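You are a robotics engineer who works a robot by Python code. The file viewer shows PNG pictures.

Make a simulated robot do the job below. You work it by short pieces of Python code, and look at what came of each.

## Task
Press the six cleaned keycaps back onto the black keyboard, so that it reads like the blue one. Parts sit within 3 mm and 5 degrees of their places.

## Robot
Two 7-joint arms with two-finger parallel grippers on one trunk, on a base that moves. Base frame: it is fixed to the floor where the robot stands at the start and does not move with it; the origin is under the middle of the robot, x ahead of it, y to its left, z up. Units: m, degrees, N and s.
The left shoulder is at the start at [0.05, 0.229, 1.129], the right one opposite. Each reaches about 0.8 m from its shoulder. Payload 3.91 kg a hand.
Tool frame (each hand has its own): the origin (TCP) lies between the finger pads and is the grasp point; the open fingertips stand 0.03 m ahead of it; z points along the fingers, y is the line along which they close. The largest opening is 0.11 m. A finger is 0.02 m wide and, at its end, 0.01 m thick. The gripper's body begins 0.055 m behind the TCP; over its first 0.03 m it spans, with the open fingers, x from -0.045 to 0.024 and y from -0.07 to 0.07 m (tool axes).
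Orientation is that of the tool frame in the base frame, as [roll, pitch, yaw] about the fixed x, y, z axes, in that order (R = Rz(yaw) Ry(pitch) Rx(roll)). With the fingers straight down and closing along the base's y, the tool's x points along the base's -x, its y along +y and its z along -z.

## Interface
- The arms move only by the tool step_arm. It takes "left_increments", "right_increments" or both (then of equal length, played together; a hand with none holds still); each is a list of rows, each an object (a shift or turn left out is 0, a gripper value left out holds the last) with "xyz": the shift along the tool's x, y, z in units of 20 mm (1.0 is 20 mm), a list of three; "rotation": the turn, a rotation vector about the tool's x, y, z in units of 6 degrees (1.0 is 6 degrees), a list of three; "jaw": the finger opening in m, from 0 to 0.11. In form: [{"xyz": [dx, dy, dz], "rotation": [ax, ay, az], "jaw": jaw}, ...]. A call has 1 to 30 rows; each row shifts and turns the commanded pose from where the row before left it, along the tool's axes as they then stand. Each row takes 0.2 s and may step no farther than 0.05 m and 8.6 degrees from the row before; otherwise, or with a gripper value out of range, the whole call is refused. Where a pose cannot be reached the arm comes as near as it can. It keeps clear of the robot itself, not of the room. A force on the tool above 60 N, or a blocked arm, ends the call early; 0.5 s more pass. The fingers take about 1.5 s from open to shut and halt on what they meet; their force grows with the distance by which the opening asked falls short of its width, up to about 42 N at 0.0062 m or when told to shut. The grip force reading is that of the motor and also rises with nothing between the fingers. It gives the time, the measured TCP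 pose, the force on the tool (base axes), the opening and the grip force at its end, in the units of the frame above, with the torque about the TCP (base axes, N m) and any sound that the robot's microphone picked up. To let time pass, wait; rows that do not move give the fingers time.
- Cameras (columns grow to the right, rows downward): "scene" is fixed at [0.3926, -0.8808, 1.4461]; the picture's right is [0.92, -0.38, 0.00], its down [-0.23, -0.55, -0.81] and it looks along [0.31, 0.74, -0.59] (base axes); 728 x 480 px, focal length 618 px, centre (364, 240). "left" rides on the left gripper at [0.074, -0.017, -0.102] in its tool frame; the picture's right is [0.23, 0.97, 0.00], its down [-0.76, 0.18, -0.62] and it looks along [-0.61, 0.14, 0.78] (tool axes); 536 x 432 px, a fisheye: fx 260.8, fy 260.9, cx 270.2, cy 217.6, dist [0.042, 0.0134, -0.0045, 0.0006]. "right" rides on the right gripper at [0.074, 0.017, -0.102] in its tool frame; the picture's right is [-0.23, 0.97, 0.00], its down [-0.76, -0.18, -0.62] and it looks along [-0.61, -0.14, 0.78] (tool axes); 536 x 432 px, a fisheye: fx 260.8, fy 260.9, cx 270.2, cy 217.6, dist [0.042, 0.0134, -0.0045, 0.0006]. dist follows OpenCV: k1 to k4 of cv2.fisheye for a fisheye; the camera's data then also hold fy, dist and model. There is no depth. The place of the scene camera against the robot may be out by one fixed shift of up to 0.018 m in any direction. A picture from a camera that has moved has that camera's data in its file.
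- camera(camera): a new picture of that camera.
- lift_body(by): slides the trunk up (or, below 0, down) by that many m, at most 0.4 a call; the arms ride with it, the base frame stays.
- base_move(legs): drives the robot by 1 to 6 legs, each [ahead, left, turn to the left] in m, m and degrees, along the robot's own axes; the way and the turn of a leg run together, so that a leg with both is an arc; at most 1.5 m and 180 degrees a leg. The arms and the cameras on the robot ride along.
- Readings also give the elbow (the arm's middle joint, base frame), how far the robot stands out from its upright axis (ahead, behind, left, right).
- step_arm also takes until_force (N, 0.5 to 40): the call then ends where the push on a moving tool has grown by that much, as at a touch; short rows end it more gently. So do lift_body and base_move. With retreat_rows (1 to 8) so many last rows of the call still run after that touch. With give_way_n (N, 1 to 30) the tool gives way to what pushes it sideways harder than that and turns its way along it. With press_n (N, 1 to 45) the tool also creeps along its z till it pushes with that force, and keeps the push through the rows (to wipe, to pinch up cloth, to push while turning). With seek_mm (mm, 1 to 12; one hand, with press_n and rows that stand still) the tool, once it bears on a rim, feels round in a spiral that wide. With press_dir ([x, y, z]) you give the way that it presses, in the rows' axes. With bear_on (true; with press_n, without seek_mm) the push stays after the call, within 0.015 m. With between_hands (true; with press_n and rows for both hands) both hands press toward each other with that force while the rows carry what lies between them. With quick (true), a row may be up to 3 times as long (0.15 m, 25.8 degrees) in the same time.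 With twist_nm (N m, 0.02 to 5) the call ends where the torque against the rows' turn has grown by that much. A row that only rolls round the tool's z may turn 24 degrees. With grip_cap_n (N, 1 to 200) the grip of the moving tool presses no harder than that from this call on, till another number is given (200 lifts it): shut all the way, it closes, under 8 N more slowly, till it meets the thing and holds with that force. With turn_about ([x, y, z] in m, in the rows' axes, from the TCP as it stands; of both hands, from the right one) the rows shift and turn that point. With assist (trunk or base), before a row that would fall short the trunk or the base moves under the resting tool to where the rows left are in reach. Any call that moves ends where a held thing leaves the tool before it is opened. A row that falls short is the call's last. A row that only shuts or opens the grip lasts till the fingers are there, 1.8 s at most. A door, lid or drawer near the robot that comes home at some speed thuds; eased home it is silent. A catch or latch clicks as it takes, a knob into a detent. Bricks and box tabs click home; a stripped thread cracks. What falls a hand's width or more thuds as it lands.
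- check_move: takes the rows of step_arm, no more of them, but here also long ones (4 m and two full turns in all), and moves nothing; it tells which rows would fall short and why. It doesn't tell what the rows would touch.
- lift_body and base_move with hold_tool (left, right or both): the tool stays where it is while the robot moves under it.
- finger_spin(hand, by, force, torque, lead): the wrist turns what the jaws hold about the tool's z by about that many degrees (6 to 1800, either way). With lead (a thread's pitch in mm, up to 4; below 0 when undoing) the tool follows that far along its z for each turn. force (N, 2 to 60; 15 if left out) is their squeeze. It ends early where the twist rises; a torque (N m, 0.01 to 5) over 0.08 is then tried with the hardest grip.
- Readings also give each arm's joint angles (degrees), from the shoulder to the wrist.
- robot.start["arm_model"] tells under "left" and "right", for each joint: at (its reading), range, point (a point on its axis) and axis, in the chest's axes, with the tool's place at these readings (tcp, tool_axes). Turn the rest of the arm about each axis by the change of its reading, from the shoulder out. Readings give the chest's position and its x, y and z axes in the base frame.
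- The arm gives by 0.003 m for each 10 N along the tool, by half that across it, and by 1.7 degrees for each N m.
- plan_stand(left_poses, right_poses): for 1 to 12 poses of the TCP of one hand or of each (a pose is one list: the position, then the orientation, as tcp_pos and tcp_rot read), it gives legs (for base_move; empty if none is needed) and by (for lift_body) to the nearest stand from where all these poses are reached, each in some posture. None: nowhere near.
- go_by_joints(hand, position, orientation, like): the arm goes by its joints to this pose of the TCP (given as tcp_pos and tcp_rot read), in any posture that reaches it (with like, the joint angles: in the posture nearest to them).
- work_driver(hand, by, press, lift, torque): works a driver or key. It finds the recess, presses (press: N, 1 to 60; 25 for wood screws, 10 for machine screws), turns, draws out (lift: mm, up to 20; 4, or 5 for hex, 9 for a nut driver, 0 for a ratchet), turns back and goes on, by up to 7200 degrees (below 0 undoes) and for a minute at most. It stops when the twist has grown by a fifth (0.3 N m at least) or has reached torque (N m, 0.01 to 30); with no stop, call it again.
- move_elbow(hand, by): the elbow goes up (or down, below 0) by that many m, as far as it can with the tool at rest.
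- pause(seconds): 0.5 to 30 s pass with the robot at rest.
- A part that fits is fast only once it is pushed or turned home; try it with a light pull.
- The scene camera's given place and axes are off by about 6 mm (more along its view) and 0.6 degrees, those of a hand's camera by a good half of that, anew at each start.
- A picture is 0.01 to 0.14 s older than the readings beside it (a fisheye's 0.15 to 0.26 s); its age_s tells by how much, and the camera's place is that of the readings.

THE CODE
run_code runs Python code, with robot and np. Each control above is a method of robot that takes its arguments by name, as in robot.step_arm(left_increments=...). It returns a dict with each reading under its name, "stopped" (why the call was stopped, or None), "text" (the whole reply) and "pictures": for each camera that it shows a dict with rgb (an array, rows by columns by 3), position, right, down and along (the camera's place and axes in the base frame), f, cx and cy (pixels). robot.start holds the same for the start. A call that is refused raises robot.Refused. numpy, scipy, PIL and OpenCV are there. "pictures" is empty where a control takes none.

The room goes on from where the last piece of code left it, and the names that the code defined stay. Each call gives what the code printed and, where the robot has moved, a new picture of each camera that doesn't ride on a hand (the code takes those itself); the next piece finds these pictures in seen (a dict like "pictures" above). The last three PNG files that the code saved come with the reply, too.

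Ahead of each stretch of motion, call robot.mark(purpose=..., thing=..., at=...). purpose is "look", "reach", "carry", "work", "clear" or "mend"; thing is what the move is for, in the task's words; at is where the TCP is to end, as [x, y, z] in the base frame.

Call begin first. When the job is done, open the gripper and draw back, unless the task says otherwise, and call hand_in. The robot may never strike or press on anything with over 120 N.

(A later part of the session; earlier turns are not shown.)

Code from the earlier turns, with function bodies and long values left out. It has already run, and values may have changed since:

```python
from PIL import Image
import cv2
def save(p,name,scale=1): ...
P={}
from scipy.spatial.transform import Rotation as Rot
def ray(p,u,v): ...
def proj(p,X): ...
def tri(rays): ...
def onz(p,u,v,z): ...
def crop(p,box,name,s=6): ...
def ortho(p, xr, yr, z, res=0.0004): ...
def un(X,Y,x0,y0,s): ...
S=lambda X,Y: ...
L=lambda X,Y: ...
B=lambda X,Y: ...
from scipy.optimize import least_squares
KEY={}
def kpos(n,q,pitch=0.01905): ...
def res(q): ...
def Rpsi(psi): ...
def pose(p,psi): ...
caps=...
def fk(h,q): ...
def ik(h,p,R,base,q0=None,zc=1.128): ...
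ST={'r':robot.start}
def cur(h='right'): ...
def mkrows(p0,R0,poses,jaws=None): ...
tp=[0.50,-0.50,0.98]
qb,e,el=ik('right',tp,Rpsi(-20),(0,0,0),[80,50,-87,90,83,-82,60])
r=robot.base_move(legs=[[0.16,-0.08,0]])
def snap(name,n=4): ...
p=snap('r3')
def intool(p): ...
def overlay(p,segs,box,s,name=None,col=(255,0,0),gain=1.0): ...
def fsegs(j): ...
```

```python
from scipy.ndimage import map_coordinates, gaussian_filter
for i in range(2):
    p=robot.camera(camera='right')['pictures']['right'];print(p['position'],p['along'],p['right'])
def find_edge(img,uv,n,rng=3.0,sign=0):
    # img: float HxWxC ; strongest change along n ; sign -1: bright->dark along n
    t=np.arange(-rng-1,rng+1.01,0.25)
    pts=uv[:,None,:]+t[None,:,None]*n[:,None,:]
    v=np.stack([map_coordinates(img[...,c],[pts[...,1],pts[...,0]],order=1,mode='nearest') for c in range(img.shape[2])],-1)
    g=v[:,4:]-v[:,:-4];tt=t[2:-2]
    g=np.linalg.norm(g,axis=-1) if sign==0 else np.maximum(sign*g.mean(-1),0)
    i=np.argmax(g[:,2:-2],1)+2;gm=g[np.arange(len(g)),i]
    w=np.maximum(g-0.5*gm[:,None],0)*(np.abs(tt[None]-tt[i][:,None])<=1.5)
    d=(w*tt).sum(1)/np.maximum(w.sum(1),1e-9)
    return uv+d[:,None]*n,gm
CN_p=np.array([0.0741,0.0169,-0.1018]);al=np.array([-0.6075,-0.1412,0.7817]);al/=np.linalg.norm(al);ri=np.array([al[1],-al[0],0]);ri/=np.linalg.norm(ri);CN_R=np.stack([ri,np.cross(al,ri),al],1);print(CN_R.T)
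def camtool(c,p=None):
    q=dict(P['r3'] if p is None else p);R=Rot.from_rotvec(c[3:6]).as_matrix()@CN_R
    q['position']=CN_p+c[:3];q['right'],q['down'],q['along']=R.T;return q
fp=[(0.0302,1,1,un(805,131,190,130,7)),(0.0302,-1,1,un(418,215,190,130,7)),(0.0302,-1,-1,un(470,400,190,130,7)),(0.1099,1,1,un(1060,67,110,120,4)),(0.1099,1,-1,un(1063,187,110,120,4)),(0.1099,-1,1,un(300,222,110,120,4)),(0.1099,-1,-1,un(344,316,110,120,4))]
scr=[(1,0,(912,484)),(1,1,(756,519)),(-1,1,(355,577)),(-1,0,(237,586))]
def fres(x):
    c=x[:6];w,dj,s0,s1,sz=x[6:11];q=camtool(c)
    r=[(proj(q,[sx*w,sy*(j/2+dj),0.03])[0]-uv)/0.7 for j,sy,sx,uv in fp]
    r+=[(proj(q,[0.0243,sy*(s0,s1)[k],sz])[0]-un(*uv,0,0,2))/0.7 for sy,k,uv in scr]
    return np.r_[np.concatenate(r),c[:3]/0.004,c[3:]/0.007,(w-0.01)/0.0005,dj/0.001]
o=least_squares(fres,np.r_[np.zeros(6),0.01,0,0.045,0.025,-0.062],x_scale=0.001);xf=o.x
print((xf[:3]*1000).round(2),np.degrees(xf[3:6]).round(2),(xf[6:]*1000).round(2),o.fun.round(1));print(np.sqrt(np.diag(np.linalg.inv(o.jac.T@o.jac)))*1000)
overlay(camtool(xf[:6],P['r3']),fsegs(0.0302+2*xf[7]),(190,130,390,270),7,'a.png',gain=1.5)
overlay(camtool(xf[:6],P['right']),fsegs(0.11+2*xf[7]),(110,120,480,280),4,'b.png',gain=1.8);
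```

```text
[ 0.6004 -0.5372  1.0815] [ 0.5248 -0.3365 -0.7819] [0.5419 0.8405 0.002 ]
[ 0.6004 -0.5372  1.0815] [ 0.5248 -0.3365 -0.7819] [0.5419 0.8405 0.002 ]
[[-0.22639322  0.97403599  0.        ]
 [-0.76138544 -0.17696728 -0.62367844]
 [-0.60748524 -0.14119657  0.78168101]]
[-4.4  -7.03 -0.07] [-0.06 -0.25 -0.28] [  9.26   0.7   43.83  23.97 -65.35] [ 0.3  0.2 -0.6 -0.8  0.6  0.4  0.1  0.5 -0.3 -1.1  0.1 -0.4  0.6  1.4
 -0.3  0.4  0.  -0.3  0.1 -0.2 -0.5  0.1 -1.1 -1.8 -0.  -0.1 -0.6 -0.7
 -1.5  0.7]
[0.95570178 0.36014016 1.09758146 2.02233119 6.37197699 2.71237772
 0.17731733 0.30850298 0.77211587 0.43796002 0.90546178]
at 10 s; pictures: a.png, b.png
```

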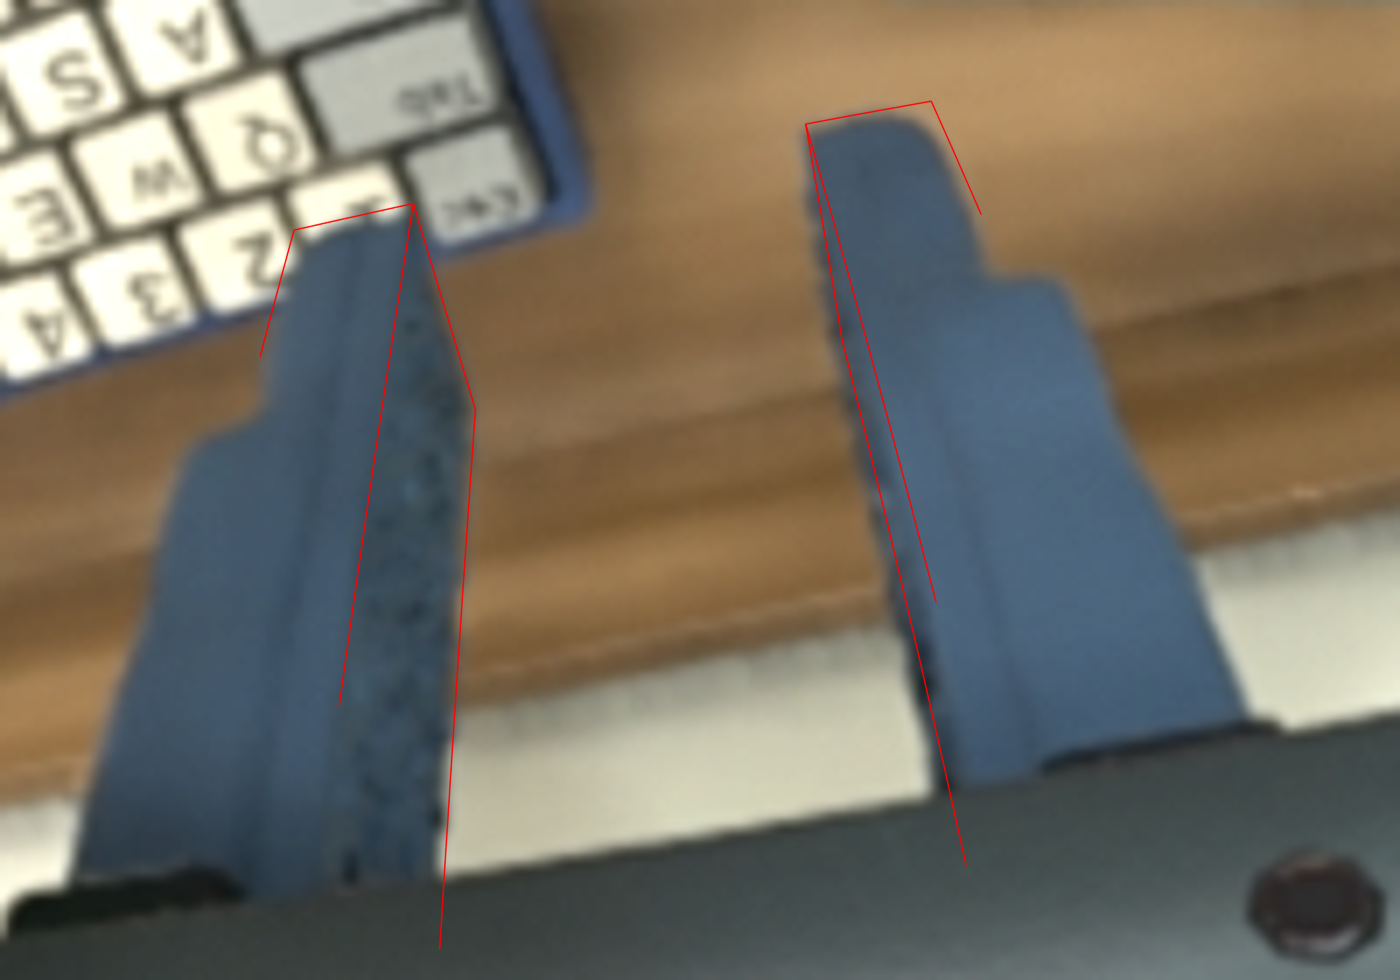

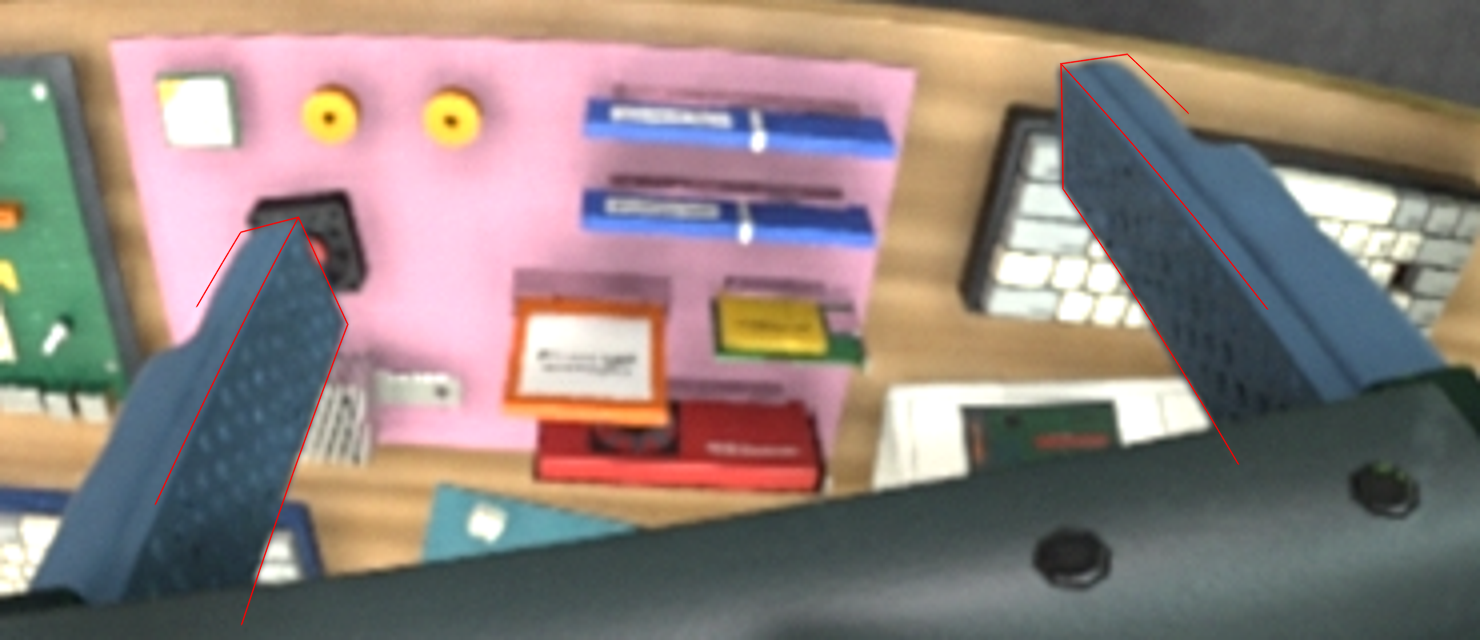

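```python
from scipy.special import ndtr
from scipy.spatial import ConvexHull
CAL=xf[:6].copy()
def tcp_of(p):
    R=np.stack([p['right'],p['down'],p['along']],1);U,_,V=np.linalg.svd(R);R=U@V@CN_R.T
    return p['position']-R@CN_p,R
def wcam(p,c=None,T=None):
    c=CAL if c is None else c
    t,R=tcp_of(p) if T is None else T;q=camtool(c,p)
    q['position']=t+R@q['position']
    for k in ['right','down','along']:q[k]=R@q[k]
    return q
SQ=np.array([[1,1],[-1,1],[-1,-1],[1,-1.]])
def capverts(c,R,dims):
    wt,wb,h=dims
    v=np.r_[np.c_[SQ*wt/2,np.zeros(4)],np.c_[SQ*wb/2,-h*np.ones(4)]]
    return v@R.T+c
Rz=lambda a:Rot.from_euler('z',a,degrees=True).as_matrix()
FACES=[[0,1,2,3],[1,0,4,5],[2,1,5,6],[3,2,6,7],[0,3,7,4]]
def visfaces(V,o):
    return [f for f in FACES if np.cross(V[f[1]]-V[f[0]],V[f[2]]-V[f[1]])@(o-V[f[0]])>0]
def capsegs(V,o): return [(V[f[i]],V[f[(i+1)%4]]) for f in visfaces(V,o) for i in range(4)]
def sdist(poly,px):
    e=np.roll(poly,-1,0)-poly;n=np.c_[-e[:,1],e[:,0]]/np.maximum(np.linalg.norm(e,axis=1),1e-9)[:,None]
    if np.sum(poly[:,0]*np.roll(poly,-1,0)[:,1]-poly[:,1]*np.roll(poly,-1,0)[:,0])<0:n=-n
    return px@n.T-np.sum(poly*n,1)
def cover(poly,px,s):
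    c=ndtr(sdist(poly,px)/s)
    if len(poly)==4: return np.maximum(c[:,0]+c[:,2]-1,0)*np.maximum(c[:,1]+c[:,3]-1,0)
    return c.prod(1)
def fingerpolys(j,c=None):
    q=camtool(CAL if c is None else c);out=[]
    for s in (-1,1):
        for (z0,z1,th,w) in [(0.0303,0.0,0.0107,0.0100),(0.012,-0.05,0.017,0.012)]:
            uv=proj(q,np.array([[x,s*(j/2+y),z] for x in(-w,w) for y in(0.0004,th) for z in(z0,z1)]))
            out.append(uv[ConvexHull(uv).vertices])
    return out
def freemask(px,j,m=2.0):
    ok=px[:,1]<(272-(px[:,0]-110)*0.16)-3
    for poly in fingerpolys(j): ok&=sdist(poly,px).min(1)<-m
    return ok
def cappix(q,V,j=None,m=3.0):
    uv=proj(q,V);lo=np.maximum(uv.min(0)-5,0).astype(int);hi=np.minimum(uv.max(0)+6,q['rgb'].shape[1::-1]).astype(int)
    px=np.stack(np.meshgrid(np.arange(lo[0],hi[0]),np.arange(lo[1],hi[1])),-1).reshape(-1,2)
    ok=(sdist(uv[ConvexHull(uv).vertices],px).min(1)>-m)
    val=q['rgb'][px[:,1],px[:,0]].astype(float)
    dt=sdist(uv[:4],px).min(1);inner=dt>1.8
    if inner.sum()>5: ok&=~(inner&(val.mean(1)<0.93*np.percentile(val[inner].mean(1),75)))
    if j is not None: ok&=freemask(px,j)
    return px[ok].astype(float),val[ok]
def capres(q,V,px,val,s):
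    uv=proj(q,V);A=np.stack([cover(uv[f],px,s) for f in visfaces(V,q['position'])],1)
    bg=np.clip(1-A.sum(1),0,1);d=(px-px.mean(0))/15
    A=np.c_[A,bg,bg[:,None]*d]
    co=np.linalg.solve(A.T@A+1e-3*np.eye(A.shape[1]),A.T@val)
    return (A@co-val).ravel()
def fitcap(ps_,x0,dims,free=(0,1,2,3),s=0.8,it=2,c=None):
    x=np.r_[x0,dims,s].astype(float);free=list(free);qs=[wcam(p,c) for p in ps_];sc=np.array([1e-3]*3+[3]+[1e-3]*3+[.3])
    for _ in range(it):
        V=capverts(x[:3],Rz(x[3]),x[4:7]);D=[cappix(q,V,q.get('jaw')) for q in qs]
        def f(y):
            z=x.copy();z[free]+=y*sc[free];V=capverts(z[:3],Rz(z[3]),z[4:7])
            return np.concatenate([capres(q,V,*d,z[7]) for q,d in zip(qs,D)])
        o=least_squares(f,np.zeros(len(free)),loss='soft_l1',f_scale=8,diff_step=None,max_nfev=40);x[free]+=o.x*sc[free]
    return x,np.std(o.fun)
P['r2']['jaw']=0.0302
c3={'E':(708,83),'K':(721,167),'A':(765,233),'R':(866,126),'G':(920,113),'U':(870,211)}
c2={'R':(824,398),'G':(871,381),'U':(822,447)}
for k in c2: print(k,tri([ray(wcam(P['r3']),*un(*c3[k],0,0,2)),ray(wcam(P['r2']),*un(*c2[k],0,0,2))]))
DIM=np.array([0.0155,0.018,0.0095]);CP={}
for k in ['R','G']:
    x,e=fitcap([P['r3'],P['r2']],np.r_[onz(wcam(P['r3']),*un(*c3[k],0,0,2),0.816),caps[k][2]],DIM,free=range(8),it=3);print(k,x.round(4),e)
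for k in caps:
    x,e=fitcap([P['r3']],np.r_[onz(wcam(P['r3']),*un(*c3[k],0,0,2),0.816),caps[k][2]],DIM,free=[0,1,3,4,5,6,7],it=3);print(k,x.round(4),e);CP[k]=x
q=wcam(P['r3']);overlay(q,sum([capsegs(capverts(x[:3],Rz(x[3]),x[4:7]),q['position']) for x in CP.values()],[]),(330,20,480,140),9,'a.png');
```

```text
R (array([ 0.70362699, -0.40108208,  0.80620699]), [4.301477205152558e-05, 4.301477205158067e-05])
G (array([ 0.71056013, -0.36320441,  0.80464951]), [0.00017050775389176472, 0.00017050775389173487])
U (array([ 0.75392201, -0.41215844,  0.80214367]), [0.0001099468264596318, 0.00010994682645976187])
R [ 7.0380e-01 -4.0040e-01  8.0690e-01 -3.5704e+01  1.6400e-02  1.7600e-02
  9.8000e-03  8.3430e-01] 7.276073564196664
G [ 7.105000e-01 -3.640000e-01  8.070000e-01 -1.011675e+02  1.670000e-02
  1.770000e-02  9.900000e-03  7.723000e-01] 6.096602502958554
R [ 7.00400e-01 -4.05200e-01  8.16000e-01 -3.57995e+01  1.60000e-02
  1.71000e-02  9.50000e-03  8.29000e-01] 6.881028840262351
G [ 7.070000e-01 -3.699000e-01  8.160000e-01 -1.014954e+02  1.610000e-02
  1.760000e-02  8.600000e-03  7.466000e-01] 5.120915670263492
U [ 7.479000e-01 -4.187000e-01  8.160000e-01  1.012967e+02  1.590000e-02
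  1.700000e-02  1.000000e-02  7.727000e-01] 4.153806692937069
A [ 7.303000e-01 -4.822000e-01  8.160000e-01  1.013979e+02  1.580000e-02
  1.750000e-02  9.500000e-03  8.110000e-01] 4.148258103244452
K [ 6.865000e-01 -4.894000e-01  8.160000e-01 -1.582624e+02  1.570000e-02
  1.710000e-02  1.080000e-02  7.871000e-01] 5.397837346030709
E [ 6.447000e-01 -4.771000e-01  8.160000e-01 -1.329248e+02  1.590000e-02
  1.780000e-02  9.400000e-03  7.506000e-01] 5.245474358382754
at 10 s; pictures: a.png
```

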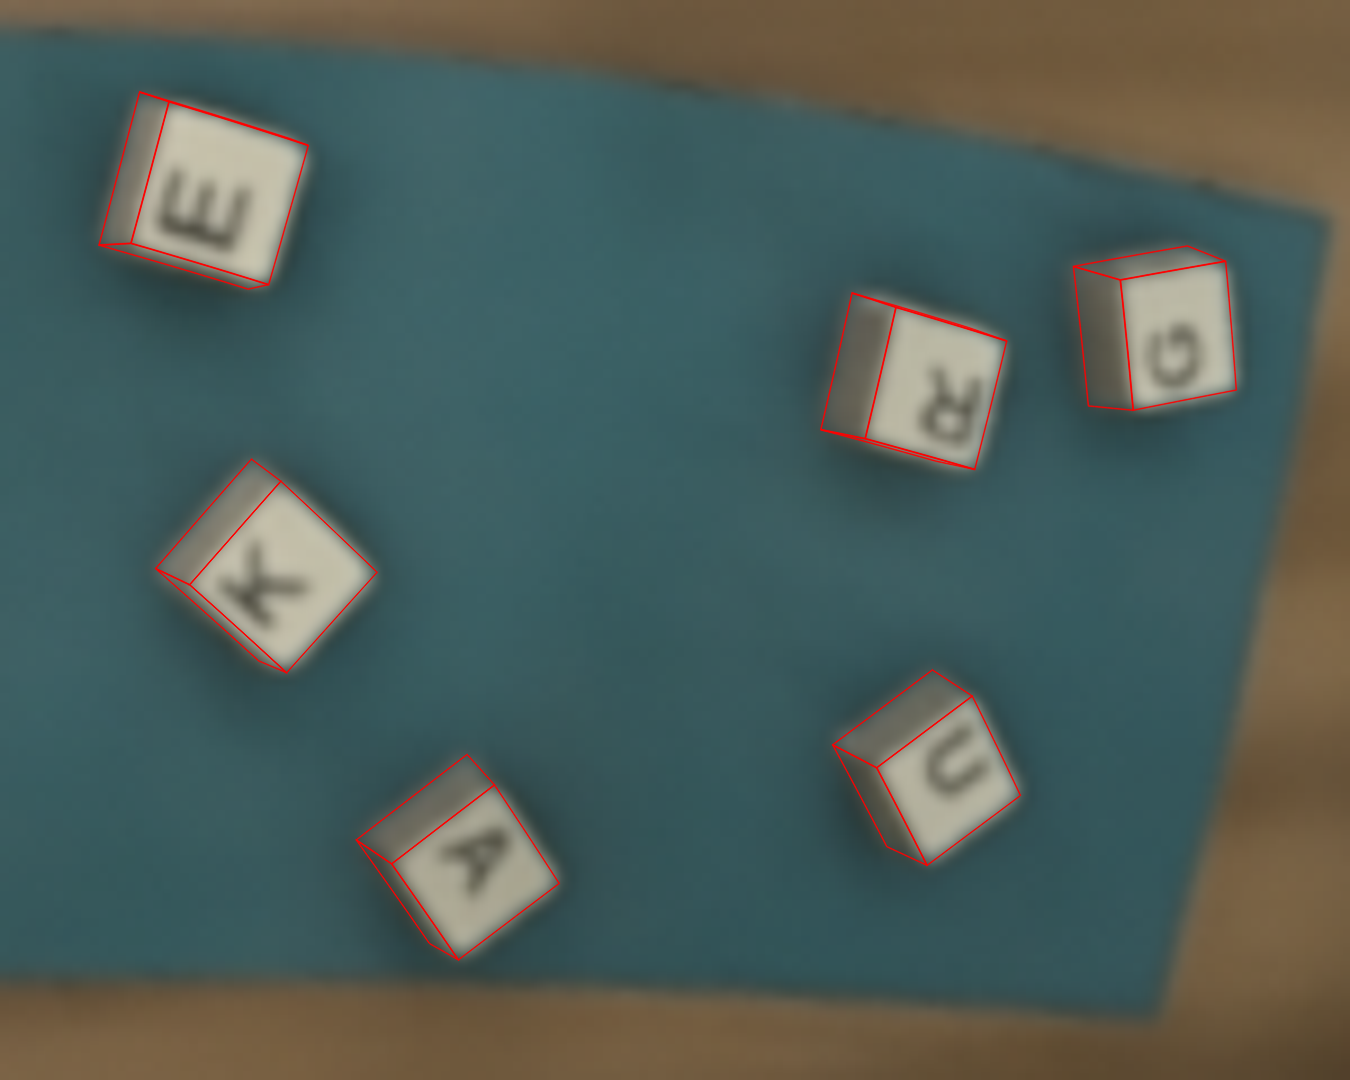

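```python
from scipy.interpolate import BSpline
from scipy.spatial.transform import Slerp
def psi_of(R): return np.degrees(np.arctan2(-R[1,0],-R[0,0]))
def path(ctrl,R1,jaw=None,vmax=0.04,amax=8.0,start=None,rwin=(0,1),nmin=3,jaw_from=0):
    # smooth B-spline from the present pose through control points, eased at both ends
    p0,R0=cur() if start is None else start
    C=np.array([p0]+[np.array(c,float) for c in ctrl]);k=min(2,len(C)-1)
    sp=BSpline(np.r_[np.zeros(k),np.linspace(0,1,len(C)-k+1),np.ones(k)],C,k)
    X=sp(np.linspace(0,1,400));s=np.r_[0,np.cumsum(np.linalg.norm(np.diff(X,axis=0),axis=1))]+np.linspace(0,1e-9,400);Ln=s[-1]
    rv=Rot.from_matrix(R0.T@R1).as_rotvec();fr=np.clip((s/Ln-rwin[0])/(rwin[1]-rwin[0]),0,1)
    cost=np.r_[0,np.cumsum(np.maximum(np.diff(s)/vmax,np.diff(fr)*np.degrees(np.linalg.norm(rv))/amax))]
    for n in range(nmin,31):
        i=np.arange(n);w=np.minimum(np.minimum((i+0.7)/3.5,(n-i-0.5)/3.5),1)
        if cost[-1]*w.max()/w.sum()<=1:break
    cs=np.cumsum(w)/w.sum()*cost[-1]
    poses=[(np.array([np.interp(c,cost,X[:,d]) for d in range(3)]),R0@Rot.from_rotvec(rv*np.interp(c,cost,fr)).as_matrix()) for c in cs]
    ST['poses']=poses
    return mkrows(p0,R0,poses,[jaw if i>=jaw_from else None for i in range(n)])
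def brief(r):
    print({k:r.get(k) for k in ['time_s','stopped','right_tcp_pos','right_tcp_rot','right_ft_force','right_torque','right_grip_width','right_grasp_force','right_joint angles','right_elbow']})
    for l in r['text'].split('\n'):
        if not l.startswith(('time_s','left','right_tcp','right_ft_force:','right_torque:','right_grip_w','right_grasp','right_joint','right_elbow','trunk','robot x','stands','chest')):print('  ',l)
def go(rows,**kw):
    r=robot.step_arm(right_increments=rows,**kw);ST['r']=r;brief(r);return r
tg=[0.646,-0.475,0.872]
rw=path([[0.648,-0.485,0.93],tg],Rpsi(-42.5),start=tcp_of(P['r3']),vmax=0.03);print(len(rw),robot.check_move(right_increments=rw)['text'])
robot.mark(purpose='reach',thing='keycap E',at=tg)
go(rw);p=snap('hE');save(p,'a.png',2);t,R=tcp_of(p);print(t,Rot.from_matrix(R).as_euler('xyz',degrees=True))
```

```text
9 every row is in reach
{'time_s': 12.6, 'stopped': None, 'right_tcp_pos': [0.6444, -0.4751, 0.8718], 'right_tcp_rot': [-179.8, 0.0, 137.8], 'right_ft_force': [-0.4, -0.3, -0.7], 'right_torque': [0.01, -0.01, 0.0], 'right_grip_width': 0.0302, 'right_grasp_force': 0.0, 'right_joint angles': [73.0, 63.5, -78.6, 87.4, 82.6, -86.0, 65.9], 'right_elbow': [0.3658, -0.5771, 1.0872]}
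   right joints allow a turn about the tool's z of: [100.0, -230.0]
[ 0.64610352 -0.47497621  0.87146397] [-1.79827376e+02 -1.45165428e-01  1.37762419e+02]
at 13 s; pictures: scene, a.png
```

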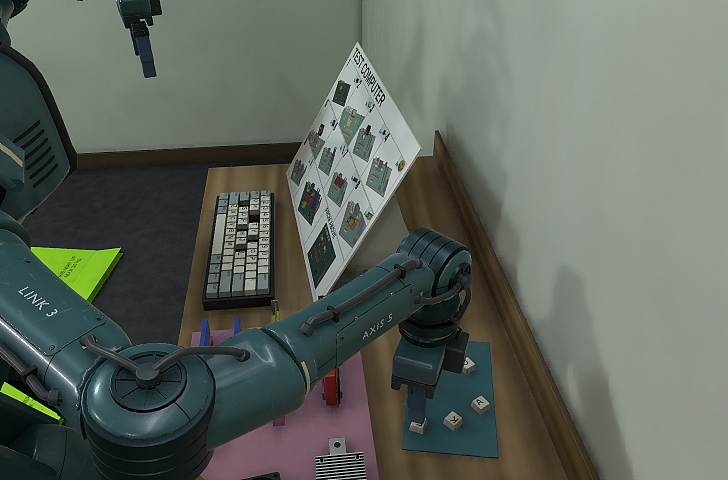

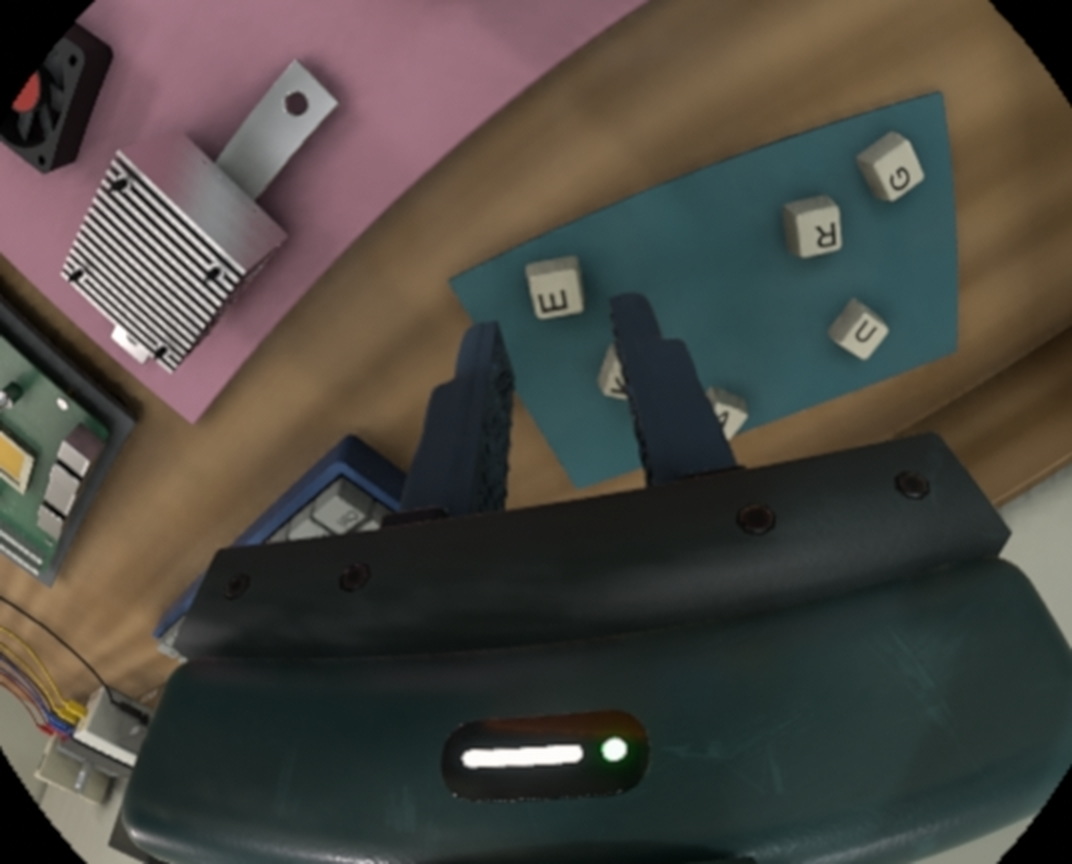

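```python
p=snap('hE2');t,R=tcp_of(p);print(t,Rot.from_matrix(R).as_euler('xyz',degrees=True))
print(np.abs(P['hE']['rgb'].astype(float)-P['hE2']['rgb']).mean())
cE={'E':(557,294),'R':(818,232),'G':(895,171),'U':(861,332)}
for k in cE:
    X,e=tri([ray(wcam(P['r3']),*un(*c3[k],0,0,2)),ray(wcam(P['hE2']),*un(*cE[k],0,0,2))])
    x,e2=fitcap([P['r3'],P['hE2']],np.r_[X,caps[k][2]],DIM,free=range(8),it=3);print(k,X.round(4),np.round(e,4),np.array2string(x,precision=4,suppress_small=True),e2);CP[k]=x
    for n in ['hE','hE2']:
        x1,e2=fitcap([P[n]],x[:4],x[4:7],free=[0,1,3,4,5,6,7],it=2);print('   ',np.array2string(x1,precision=4,suppress_small=True),e2)
q=wcam(P['hE2']);overlay(q,sum([capsegs(capverts(x[:3],Rz(x[3]),x[4:7]),q['position']) for k,x in CP.items() if k in cE],[]),(250,55,475,225),6,'a.png');
np.set_printoptions(precision=4,suppress=True,linewidth=160)
```

```text
[ 0.64610352 -0.47497621  0.87146397] [-1.79827376e+02 -1.45165428e-01  1.37762419e+02]
0.4329869748479823
E [ 0.646  -0.4755  0.8091] [0.0001 0.0001] [   0.6454   -0.4754    0.8103 -133.7328    0.016     0.0181    0.0097
    0.8245] 5.48757287613492
    [   0.6453   -0.4755    0.8103 -134.1112    0.016     0.0186    0.0089
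    0.9225] 4.594332672737476
    [   0.6454   -0.4755    0.8103 -134.0817    0.016     0.0181    0.0097
    0.8995] 4.640959415762499
R [ 0.703  -0.4022  0.8088] [0.0003 0.0003] [  0.7035  -0.4016   0.8088 -35.4626   0.0162   0.0185   0.009    0.858 ] 5.608542101807905
    [  0.7036  -0.4015   0.8088 -35.6454   0.0163   0.0175   0.0105   0.8514] 4.562295777063114
    [  0.7035  -0.4015   0.8088 -35.6615   0.0163   0.0175   0.0106   0.8535] 4.542723190346495
G [ 0.7083 -0.3671  0.8103] [0. 0.] [   0.7098   -0.3654    0.8095 -101.5974    0.0163    0.0176    0.0098
    0.826 ] 5.367245530897993
    [   0.7099   -0.3654    0.8095 -101.7339    0.0163    0.0174    0.0102
    0.8588] 4.787938839911742
    [   0.7099   -0.3654    0.8095 -101.7331    0.0163    0.0174    0.0102
    0.8564] 4.78509709032662
U [ 0.7506 -0.415   0.8078] [0.0003 0.0003] [  0.7518  -0.4153   0.8095 100.6332   0.0162   0.0181   0.0094   0.8237] 5.677088483882682
    [  0.7519  -0.4152   0.8095 100.3783   0.0164   0.0183   0.0093   0.8546] 5.326912472980086
    [  0.7519  -0.4152   0.8095 100.394    0.0164   0.0183   0.0093   0.8511] 5.291666440812153
at 13 s; pictures: a.png
```

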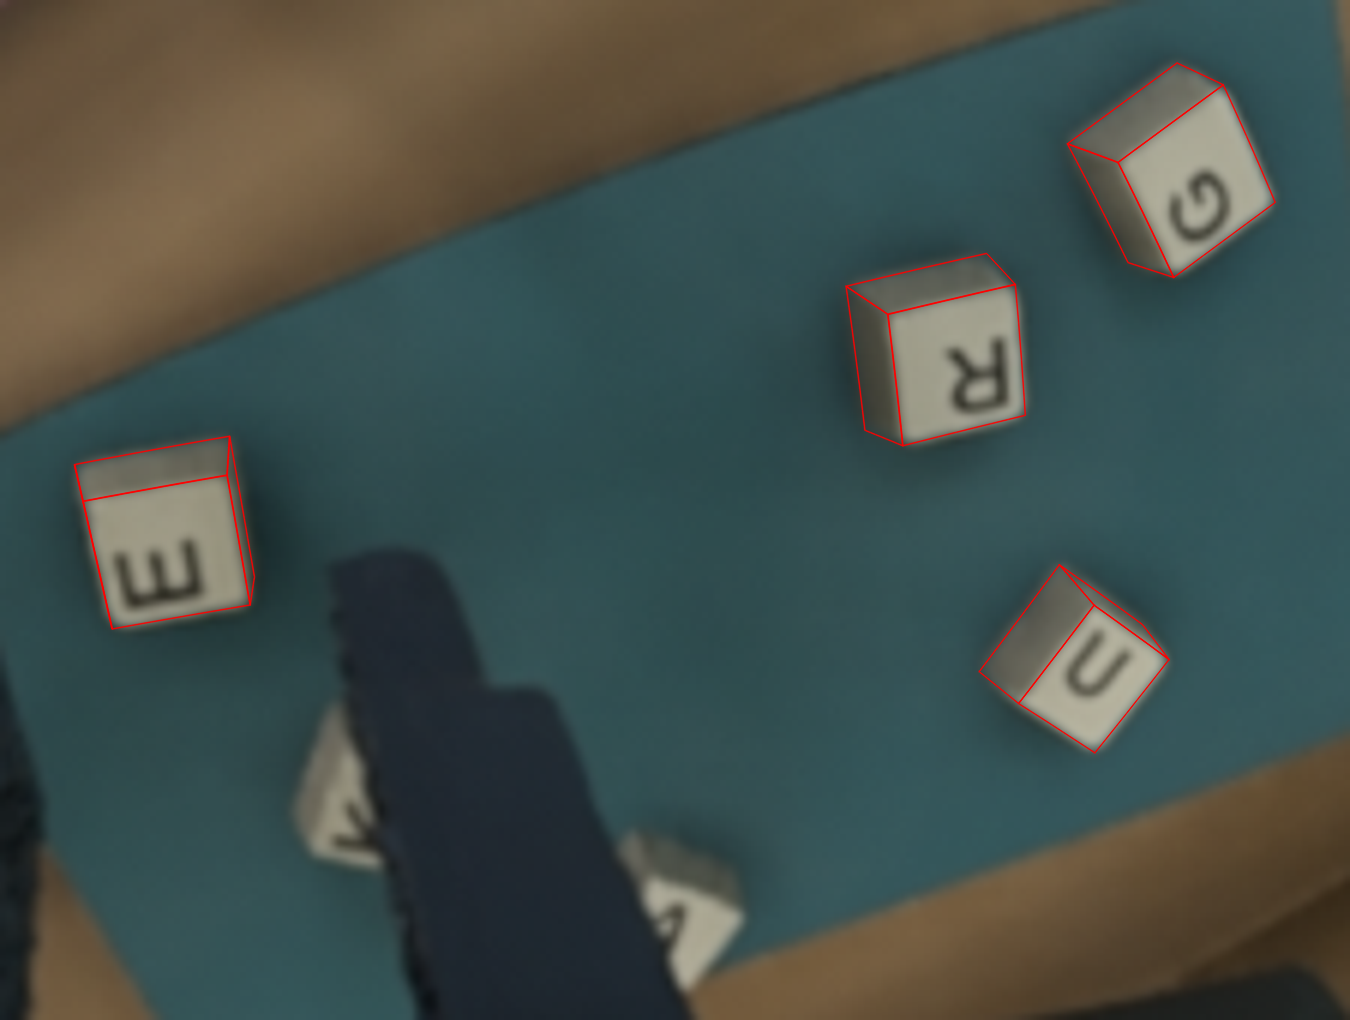

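```python
DIM=np.array([0.0162,0.018,0.0097]);ZC=0.8096
x,e=fitcap([P['hE2']],np.r_[CP['E'][:2],ZC,CP['E'][3]],DIM,free=[0,1,3,7]);print(x,e)
tg=[x[0],x[1],ZC+0.026]
robot.mark(purpose='reach',thing='keycap E',at=tg)
go(path([tg],Rpsi(x[3]+90),start=tcp_of(P['hE2']),vmax=0.012,jaw=0.025))
p=snap('gE');t,R=tcp_of(p);print(t,Rot.from_matrix(R).as_euler('xyz',degrees=True))
x2,e=fitcap([p],x[:4],DIM,free=[0,1,3,7]);print(x2,e,'in tool',R.T@(x2[:3]-t))
x3,e=fitcap([p],x[:4],DIM,free=[0,1,2,3,7]);print(x3,e,'in tool',R.T@(x3[:3]-t))
q=wcam(p);overlay(q,capsegs(capverts(x2[:3],Rz(x2[3]),DIM),q['position']),(220,120,350,220),9,'a.png');save(p,'b.png',2)
```

```text
[   0.6456   -0.4756    0.8096 -134.1328    0.0162    0.018     0.0097    0.931 ] 4.812094071405861
{'time_s': 14.1, 'stopped': None, 'right_tcp_pos': [0.6447, -0.4763, 0.8367], 'right_tcp_rot': [179.9, 0.1, 135.5], 'right_ft_force': [0.3, -0.4, 0.9], 'right_torque': [-0.01, 0.02, -0.02], 'right_grip_width': 0.0251, 'right_grasp_force': 0.1, 'right_joint angles': [70.5, 62.8, -81.5, 85.9, 81.7, -80.4, 67.8], 'right_elbow': [0.365, -0.5744, 1.0772]}
   right joints allow a turn about the tool's z of: [100.0, -240.0]
[ 0.6447 -0.4763  0.8359] [179.7954   0.0414 135.444 ]
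[   0.6452   -0.4767    0.8096 -132.7897    0.0162    0.018     0.0097    1.7148] 7.443625635471326 in tool [-0.0007  0.      0.0263]
[   0.6449   -0.4763    0.8105 -132.7106    0.0162    0.018     0.0097    1.7308] 7.655799352289828 in tool [-0.0001  0.0001  0.0253]
at 14 s; pictures: scene, a.png, b.png
```

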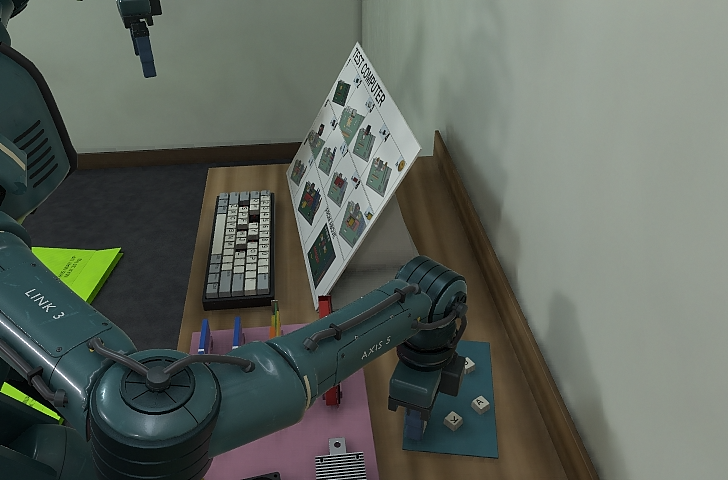

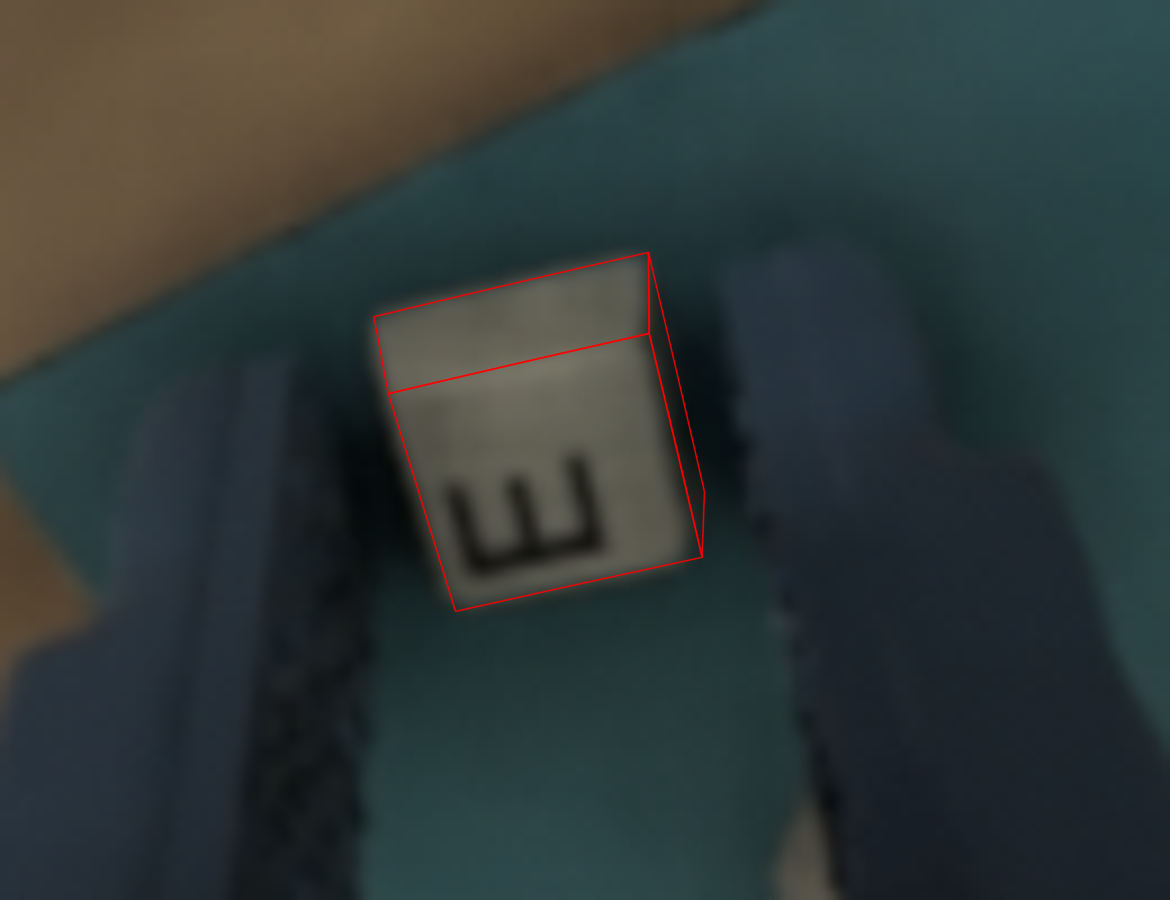

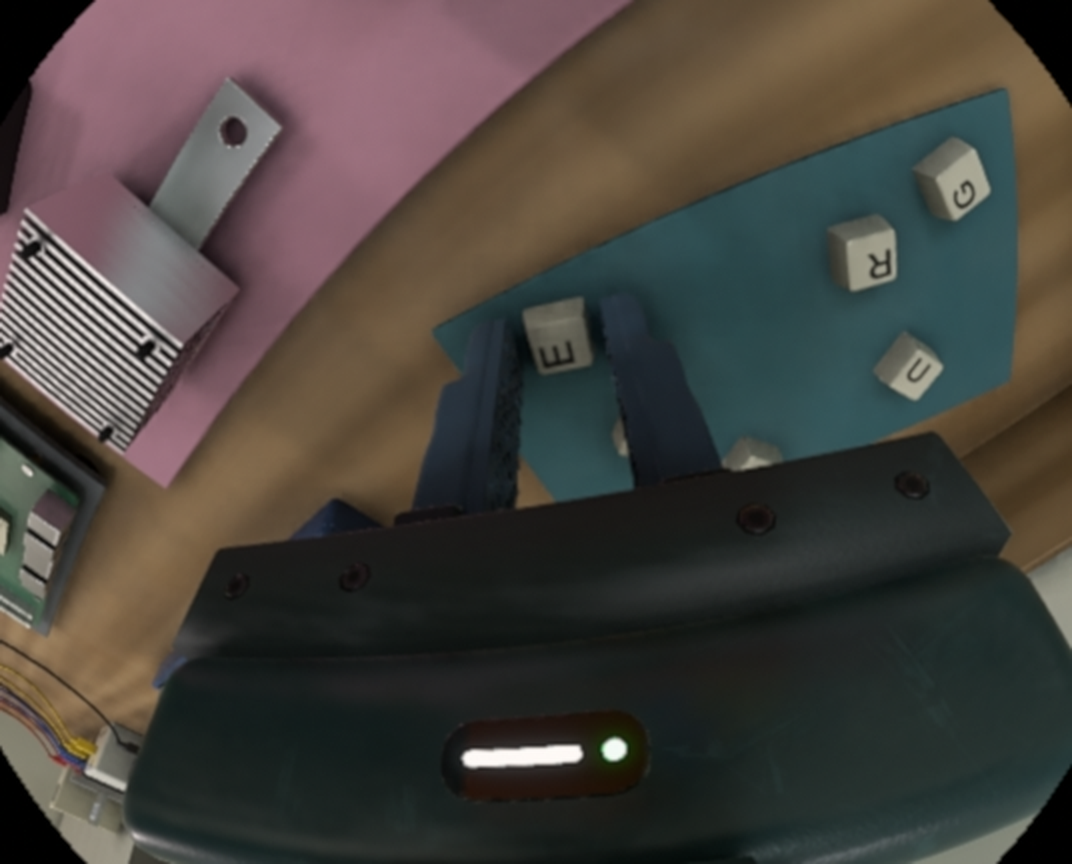

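```python
go([{'jaw':0.0}],grip_cap_n=14)
p=snap('cE');t,R=tcp_of(p);print(t,Rot.from_matrix(R).as_euler('xyz',degrees=True))
q=wcam(p);overlay(q,capsegs(capverts(x2[:3],Rz(psi_of(R)),DIM),q['position']),(220,120,350,220),9,'a.png',gain=1.8);
```

```text
{'time_s': 15.3, 'stopped': None, 'right_tcp_pos': [0.6447, -0.4763, 0.8371], 'right_tcp_rot': [179.9, 0.1, 135.5], 'right_ft_force': [0.5, -0.4, 0.5], 'right_torque': [-0.01, -0.03, 0.03], 'right_grip_width': 0.0176, 'right_grasp_force': 12.0, 'right_joint angles': [70.5, 62.8, -81.4, 85.9, 81.7, -80.4, 67.8], 'right_elbow': [0.3657, -0.5732, 1.0788]}
   right_mean force: [0.1, -0.14, 0.38]
   right joints allow a turn about the tool's z of: [100.0, -240.0]
[ 0.6447 -0.4763  0.8363] [179.7882   0.0623 135.4574]
at 15 s; pictures: scene, a.png
```

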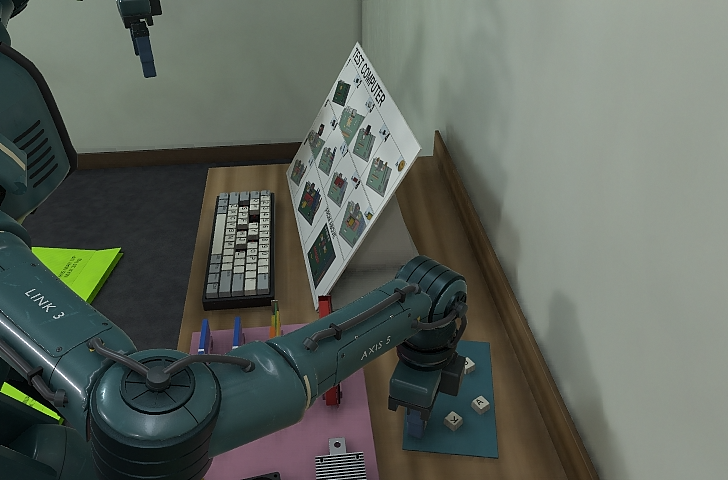

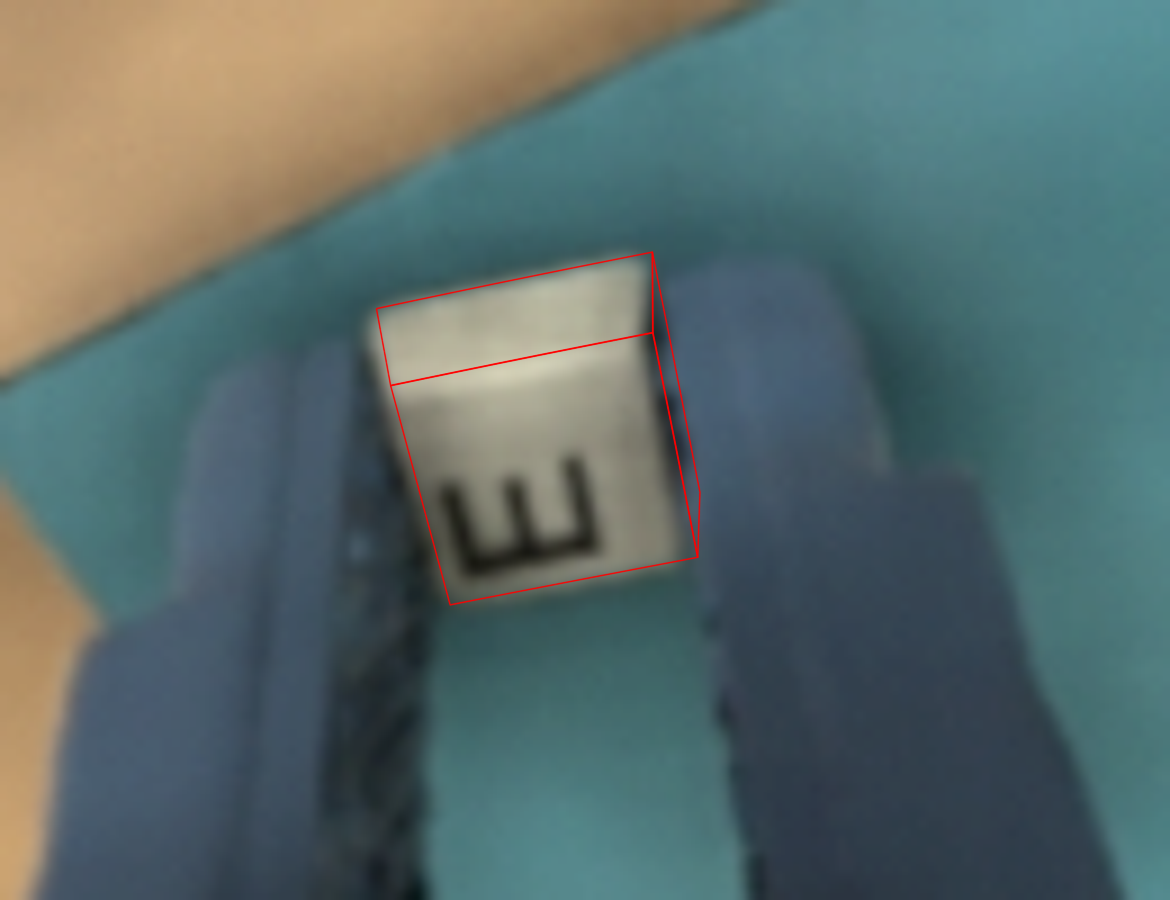

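```python
MISS=set('ERUAGK');PITCH=0.01905
def keyquad(n,k,m):
    a,l,w=KEY[n];hw=np.array([PITCH/2-m,w*PITCH/2-m]);v=np.c_[np.array([a,l])*PITCH+SQ*hw,np.zeros(4)]
    return v@kR(k).T+k[:3]
def kR(k): return Rz(k[3])@Rot.from_euler('xy',k[4:6],degrees=True).as_matrix()
def keyc(n,k): return keyquad(n,k,0).mean(0)
def fitkb(ps_,k0,free=(0,1,2,3,6,7),it=3,c=None,near=None,maxd=0.45,held=False):
    # k = x,y,z,yaw,roll,pitch,margin,sigma
    k=np.array(k0,float);free=list(free);sc=np.array([1e-3]*3+[.5]*3+[1e-3,.3]);qs=[wcam(p,c) for p in ps_]
    for _ in range(it):
        D=[]
        for q in qs:
            g=q['rgb'].astype(float).mean(2)
            if held:
                uv=proj(camtool(CAL),capverts(np.array([0,0,0.026]),np.eye(3),[0.02,0.021,0.012]));hp=uv[ConvexHull(uv).vertices]
            for n in KEY:
                if n in MISS: continue
                cq=keyquad(n,k,0)
                if np.linalg.norm(cq.mean(0)-q['position'])>maxd: continue
                if near is not None and np.linalg.norm(cq.mean(0)-keyc(near[0],k))>near[1]: continue
                uv=proj(q,cq);lo=np.maximum(uv.min(0),1).astype(int);hi=np.minimum(uv.max(0)+2,[535,431]).astype(int)
                if (hi<=lo).any(): continue
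                px=np.stack(np.meshgrid(np.arange(lo[0],hi[0]),np.arange(lo[1],hi[1])),-1).reshape(-1,2)
                ins=sdist(uv,px).min(1)>0;ok=ins&freemask(px,q['jaw'])&(np.hypot(px[:,0]-270,px[:,1]-217)<305)
                if held: ok&=sdist(hp,px).min(1)<-2
                if KEY[n][2]>3 or ok.sum()<max(25,0.4*ins.sum()): continue
                val=g[px[:,1],px[:,0]];inner=sdist(proj(q,keyquad(n,k,k[6])),px).min(1)
                m=ok&(inner>1.5)
                if m.sum()>3: ok&=~((inner>1.5)&(val<0.93*np.percentile(val[m],75)))
                ok&=inner<4
                if ok.sum()>20:D.append((q,n,px[ok].astype(float),val[ok]))
        def f(y):
            z=k.copy();z[free]+=y*sc[free];out=[];Rk=kR(z)
            for q,n,px,val in D:
                a,l,w=KEY[n];v=np.c_[np.array([a,l])*PITCH+SQ*np.array([PITCH/2-z[6],w*PITCH/2-z[6]]),np.zeros(4)]@Rk.T+z[:3]
                cv_=cover(proj(q,v),px,z[7]);cv_=cv_-cv_.mean();vv=val-val.mean()
                out.append(cv_*max(cv_@vv,0)/(cv_@cv_+1e-6)-vv)
            return np.concatenate(out)
        o=least_squares(f,np.zeros(len(free)),loss='soft_l1',f_scale=10,max_nfev=25);k[free]+=o.x*sc[free]
    return k,np.std(o.fun),len(D)
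def kbsegs(k,skip=True): 
    o=[]
    for n in KEY:
        if skip and n in MISS: continue
        v=keyquad(n,k,k[6]);o+=[(v[i],v[(i+1)%4]) for i in range(4)]
    return o
P['r1']['jaw']=0.0302;q=wcam(P['r1'])
pts={'rctrl':(745,320),'lctrl':(957,349),'bs':(735,388),'esc':(929,409),'ralt':(815,329)}
o=least_squares(lambda z:np.concatenate([proj(q,keyc(n,np.r_[z,0,0]))[0]-un(*v,0,0,2) for n,v in pts.items()]),[0.532,-0.03,0.832,-16.4]);print(o.x)
KB,e,n=fitkb([P['r1']],np.r_[o.x,0,0,0.0014,0.8],maxd=1);print(KB,e,n)
overlay(q,kbsegs(KB),(345,135,495,215),9,'a.png')
tg=keyc('E',KB)+[0,0,0.065]
def carry_rows(tg,psi,start):
    p0=start[0]
    return path([[p0[0],p0[1],0.95],[0.565,-0.30,0.985],[0.53,-0.16,0.975],[tg[0],tg[1],0.955],tg],Rpsi(psi),start=start,vmax=0.04,rwin=(0.06,0.88))
rw=carry_rows(tg,KB[3]+90,tcp_of(P['cE']));print(len(rw),robot.check_move(right_increments=rw)['text'])
for p_,R_ in ST['poses']: print(p_.round(3),round(psi_of(R_)))
```

```text
[  0.5307  -0.0317   0.8274 -16.4865]
[  0.5327  -0.0323   0.8264 -16.5493   0.       0.       0.0014   0.9167] 9.997056386667456 54
21 every row is in reach
[ 0.645 -0.476  0.844] -45
[ 0.644 -0.475  0.864] -45
[ 0.642 -0.47   0.892] -41
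[ 0.635 -0.456  0.924] -33
[ 0.625 -0.432  0.949] -25
[ 0.611 -0.403  0.964] -17
[ 0.597 -0.37   0.971] -9
[ 0.583 -0.338  0.976] -1
[ 0.571 -0.304  0.979] 7
[ 0.559 -0.27   0.981] 15
[ 0.549 -0.236  0.98 ] 23
[ 0.542 -0.201  0.978] 31
[ 0.539 -0.165  0.975] 39
[ 0.541 -0.13   0.971] 47
[ 0.545 -0.094  0.968] 55
[ 0.552 -0.059  0.964] 63
[ 0.559 -0.025  0.956] 71
[0.566 0.008 0.937] 73
[0.569 0.023 0.914] 73
[0.57  0.026 0.897] 73
[0.57  0.026 0.891] 73
at 15 s; pictures: scene, a.png
```

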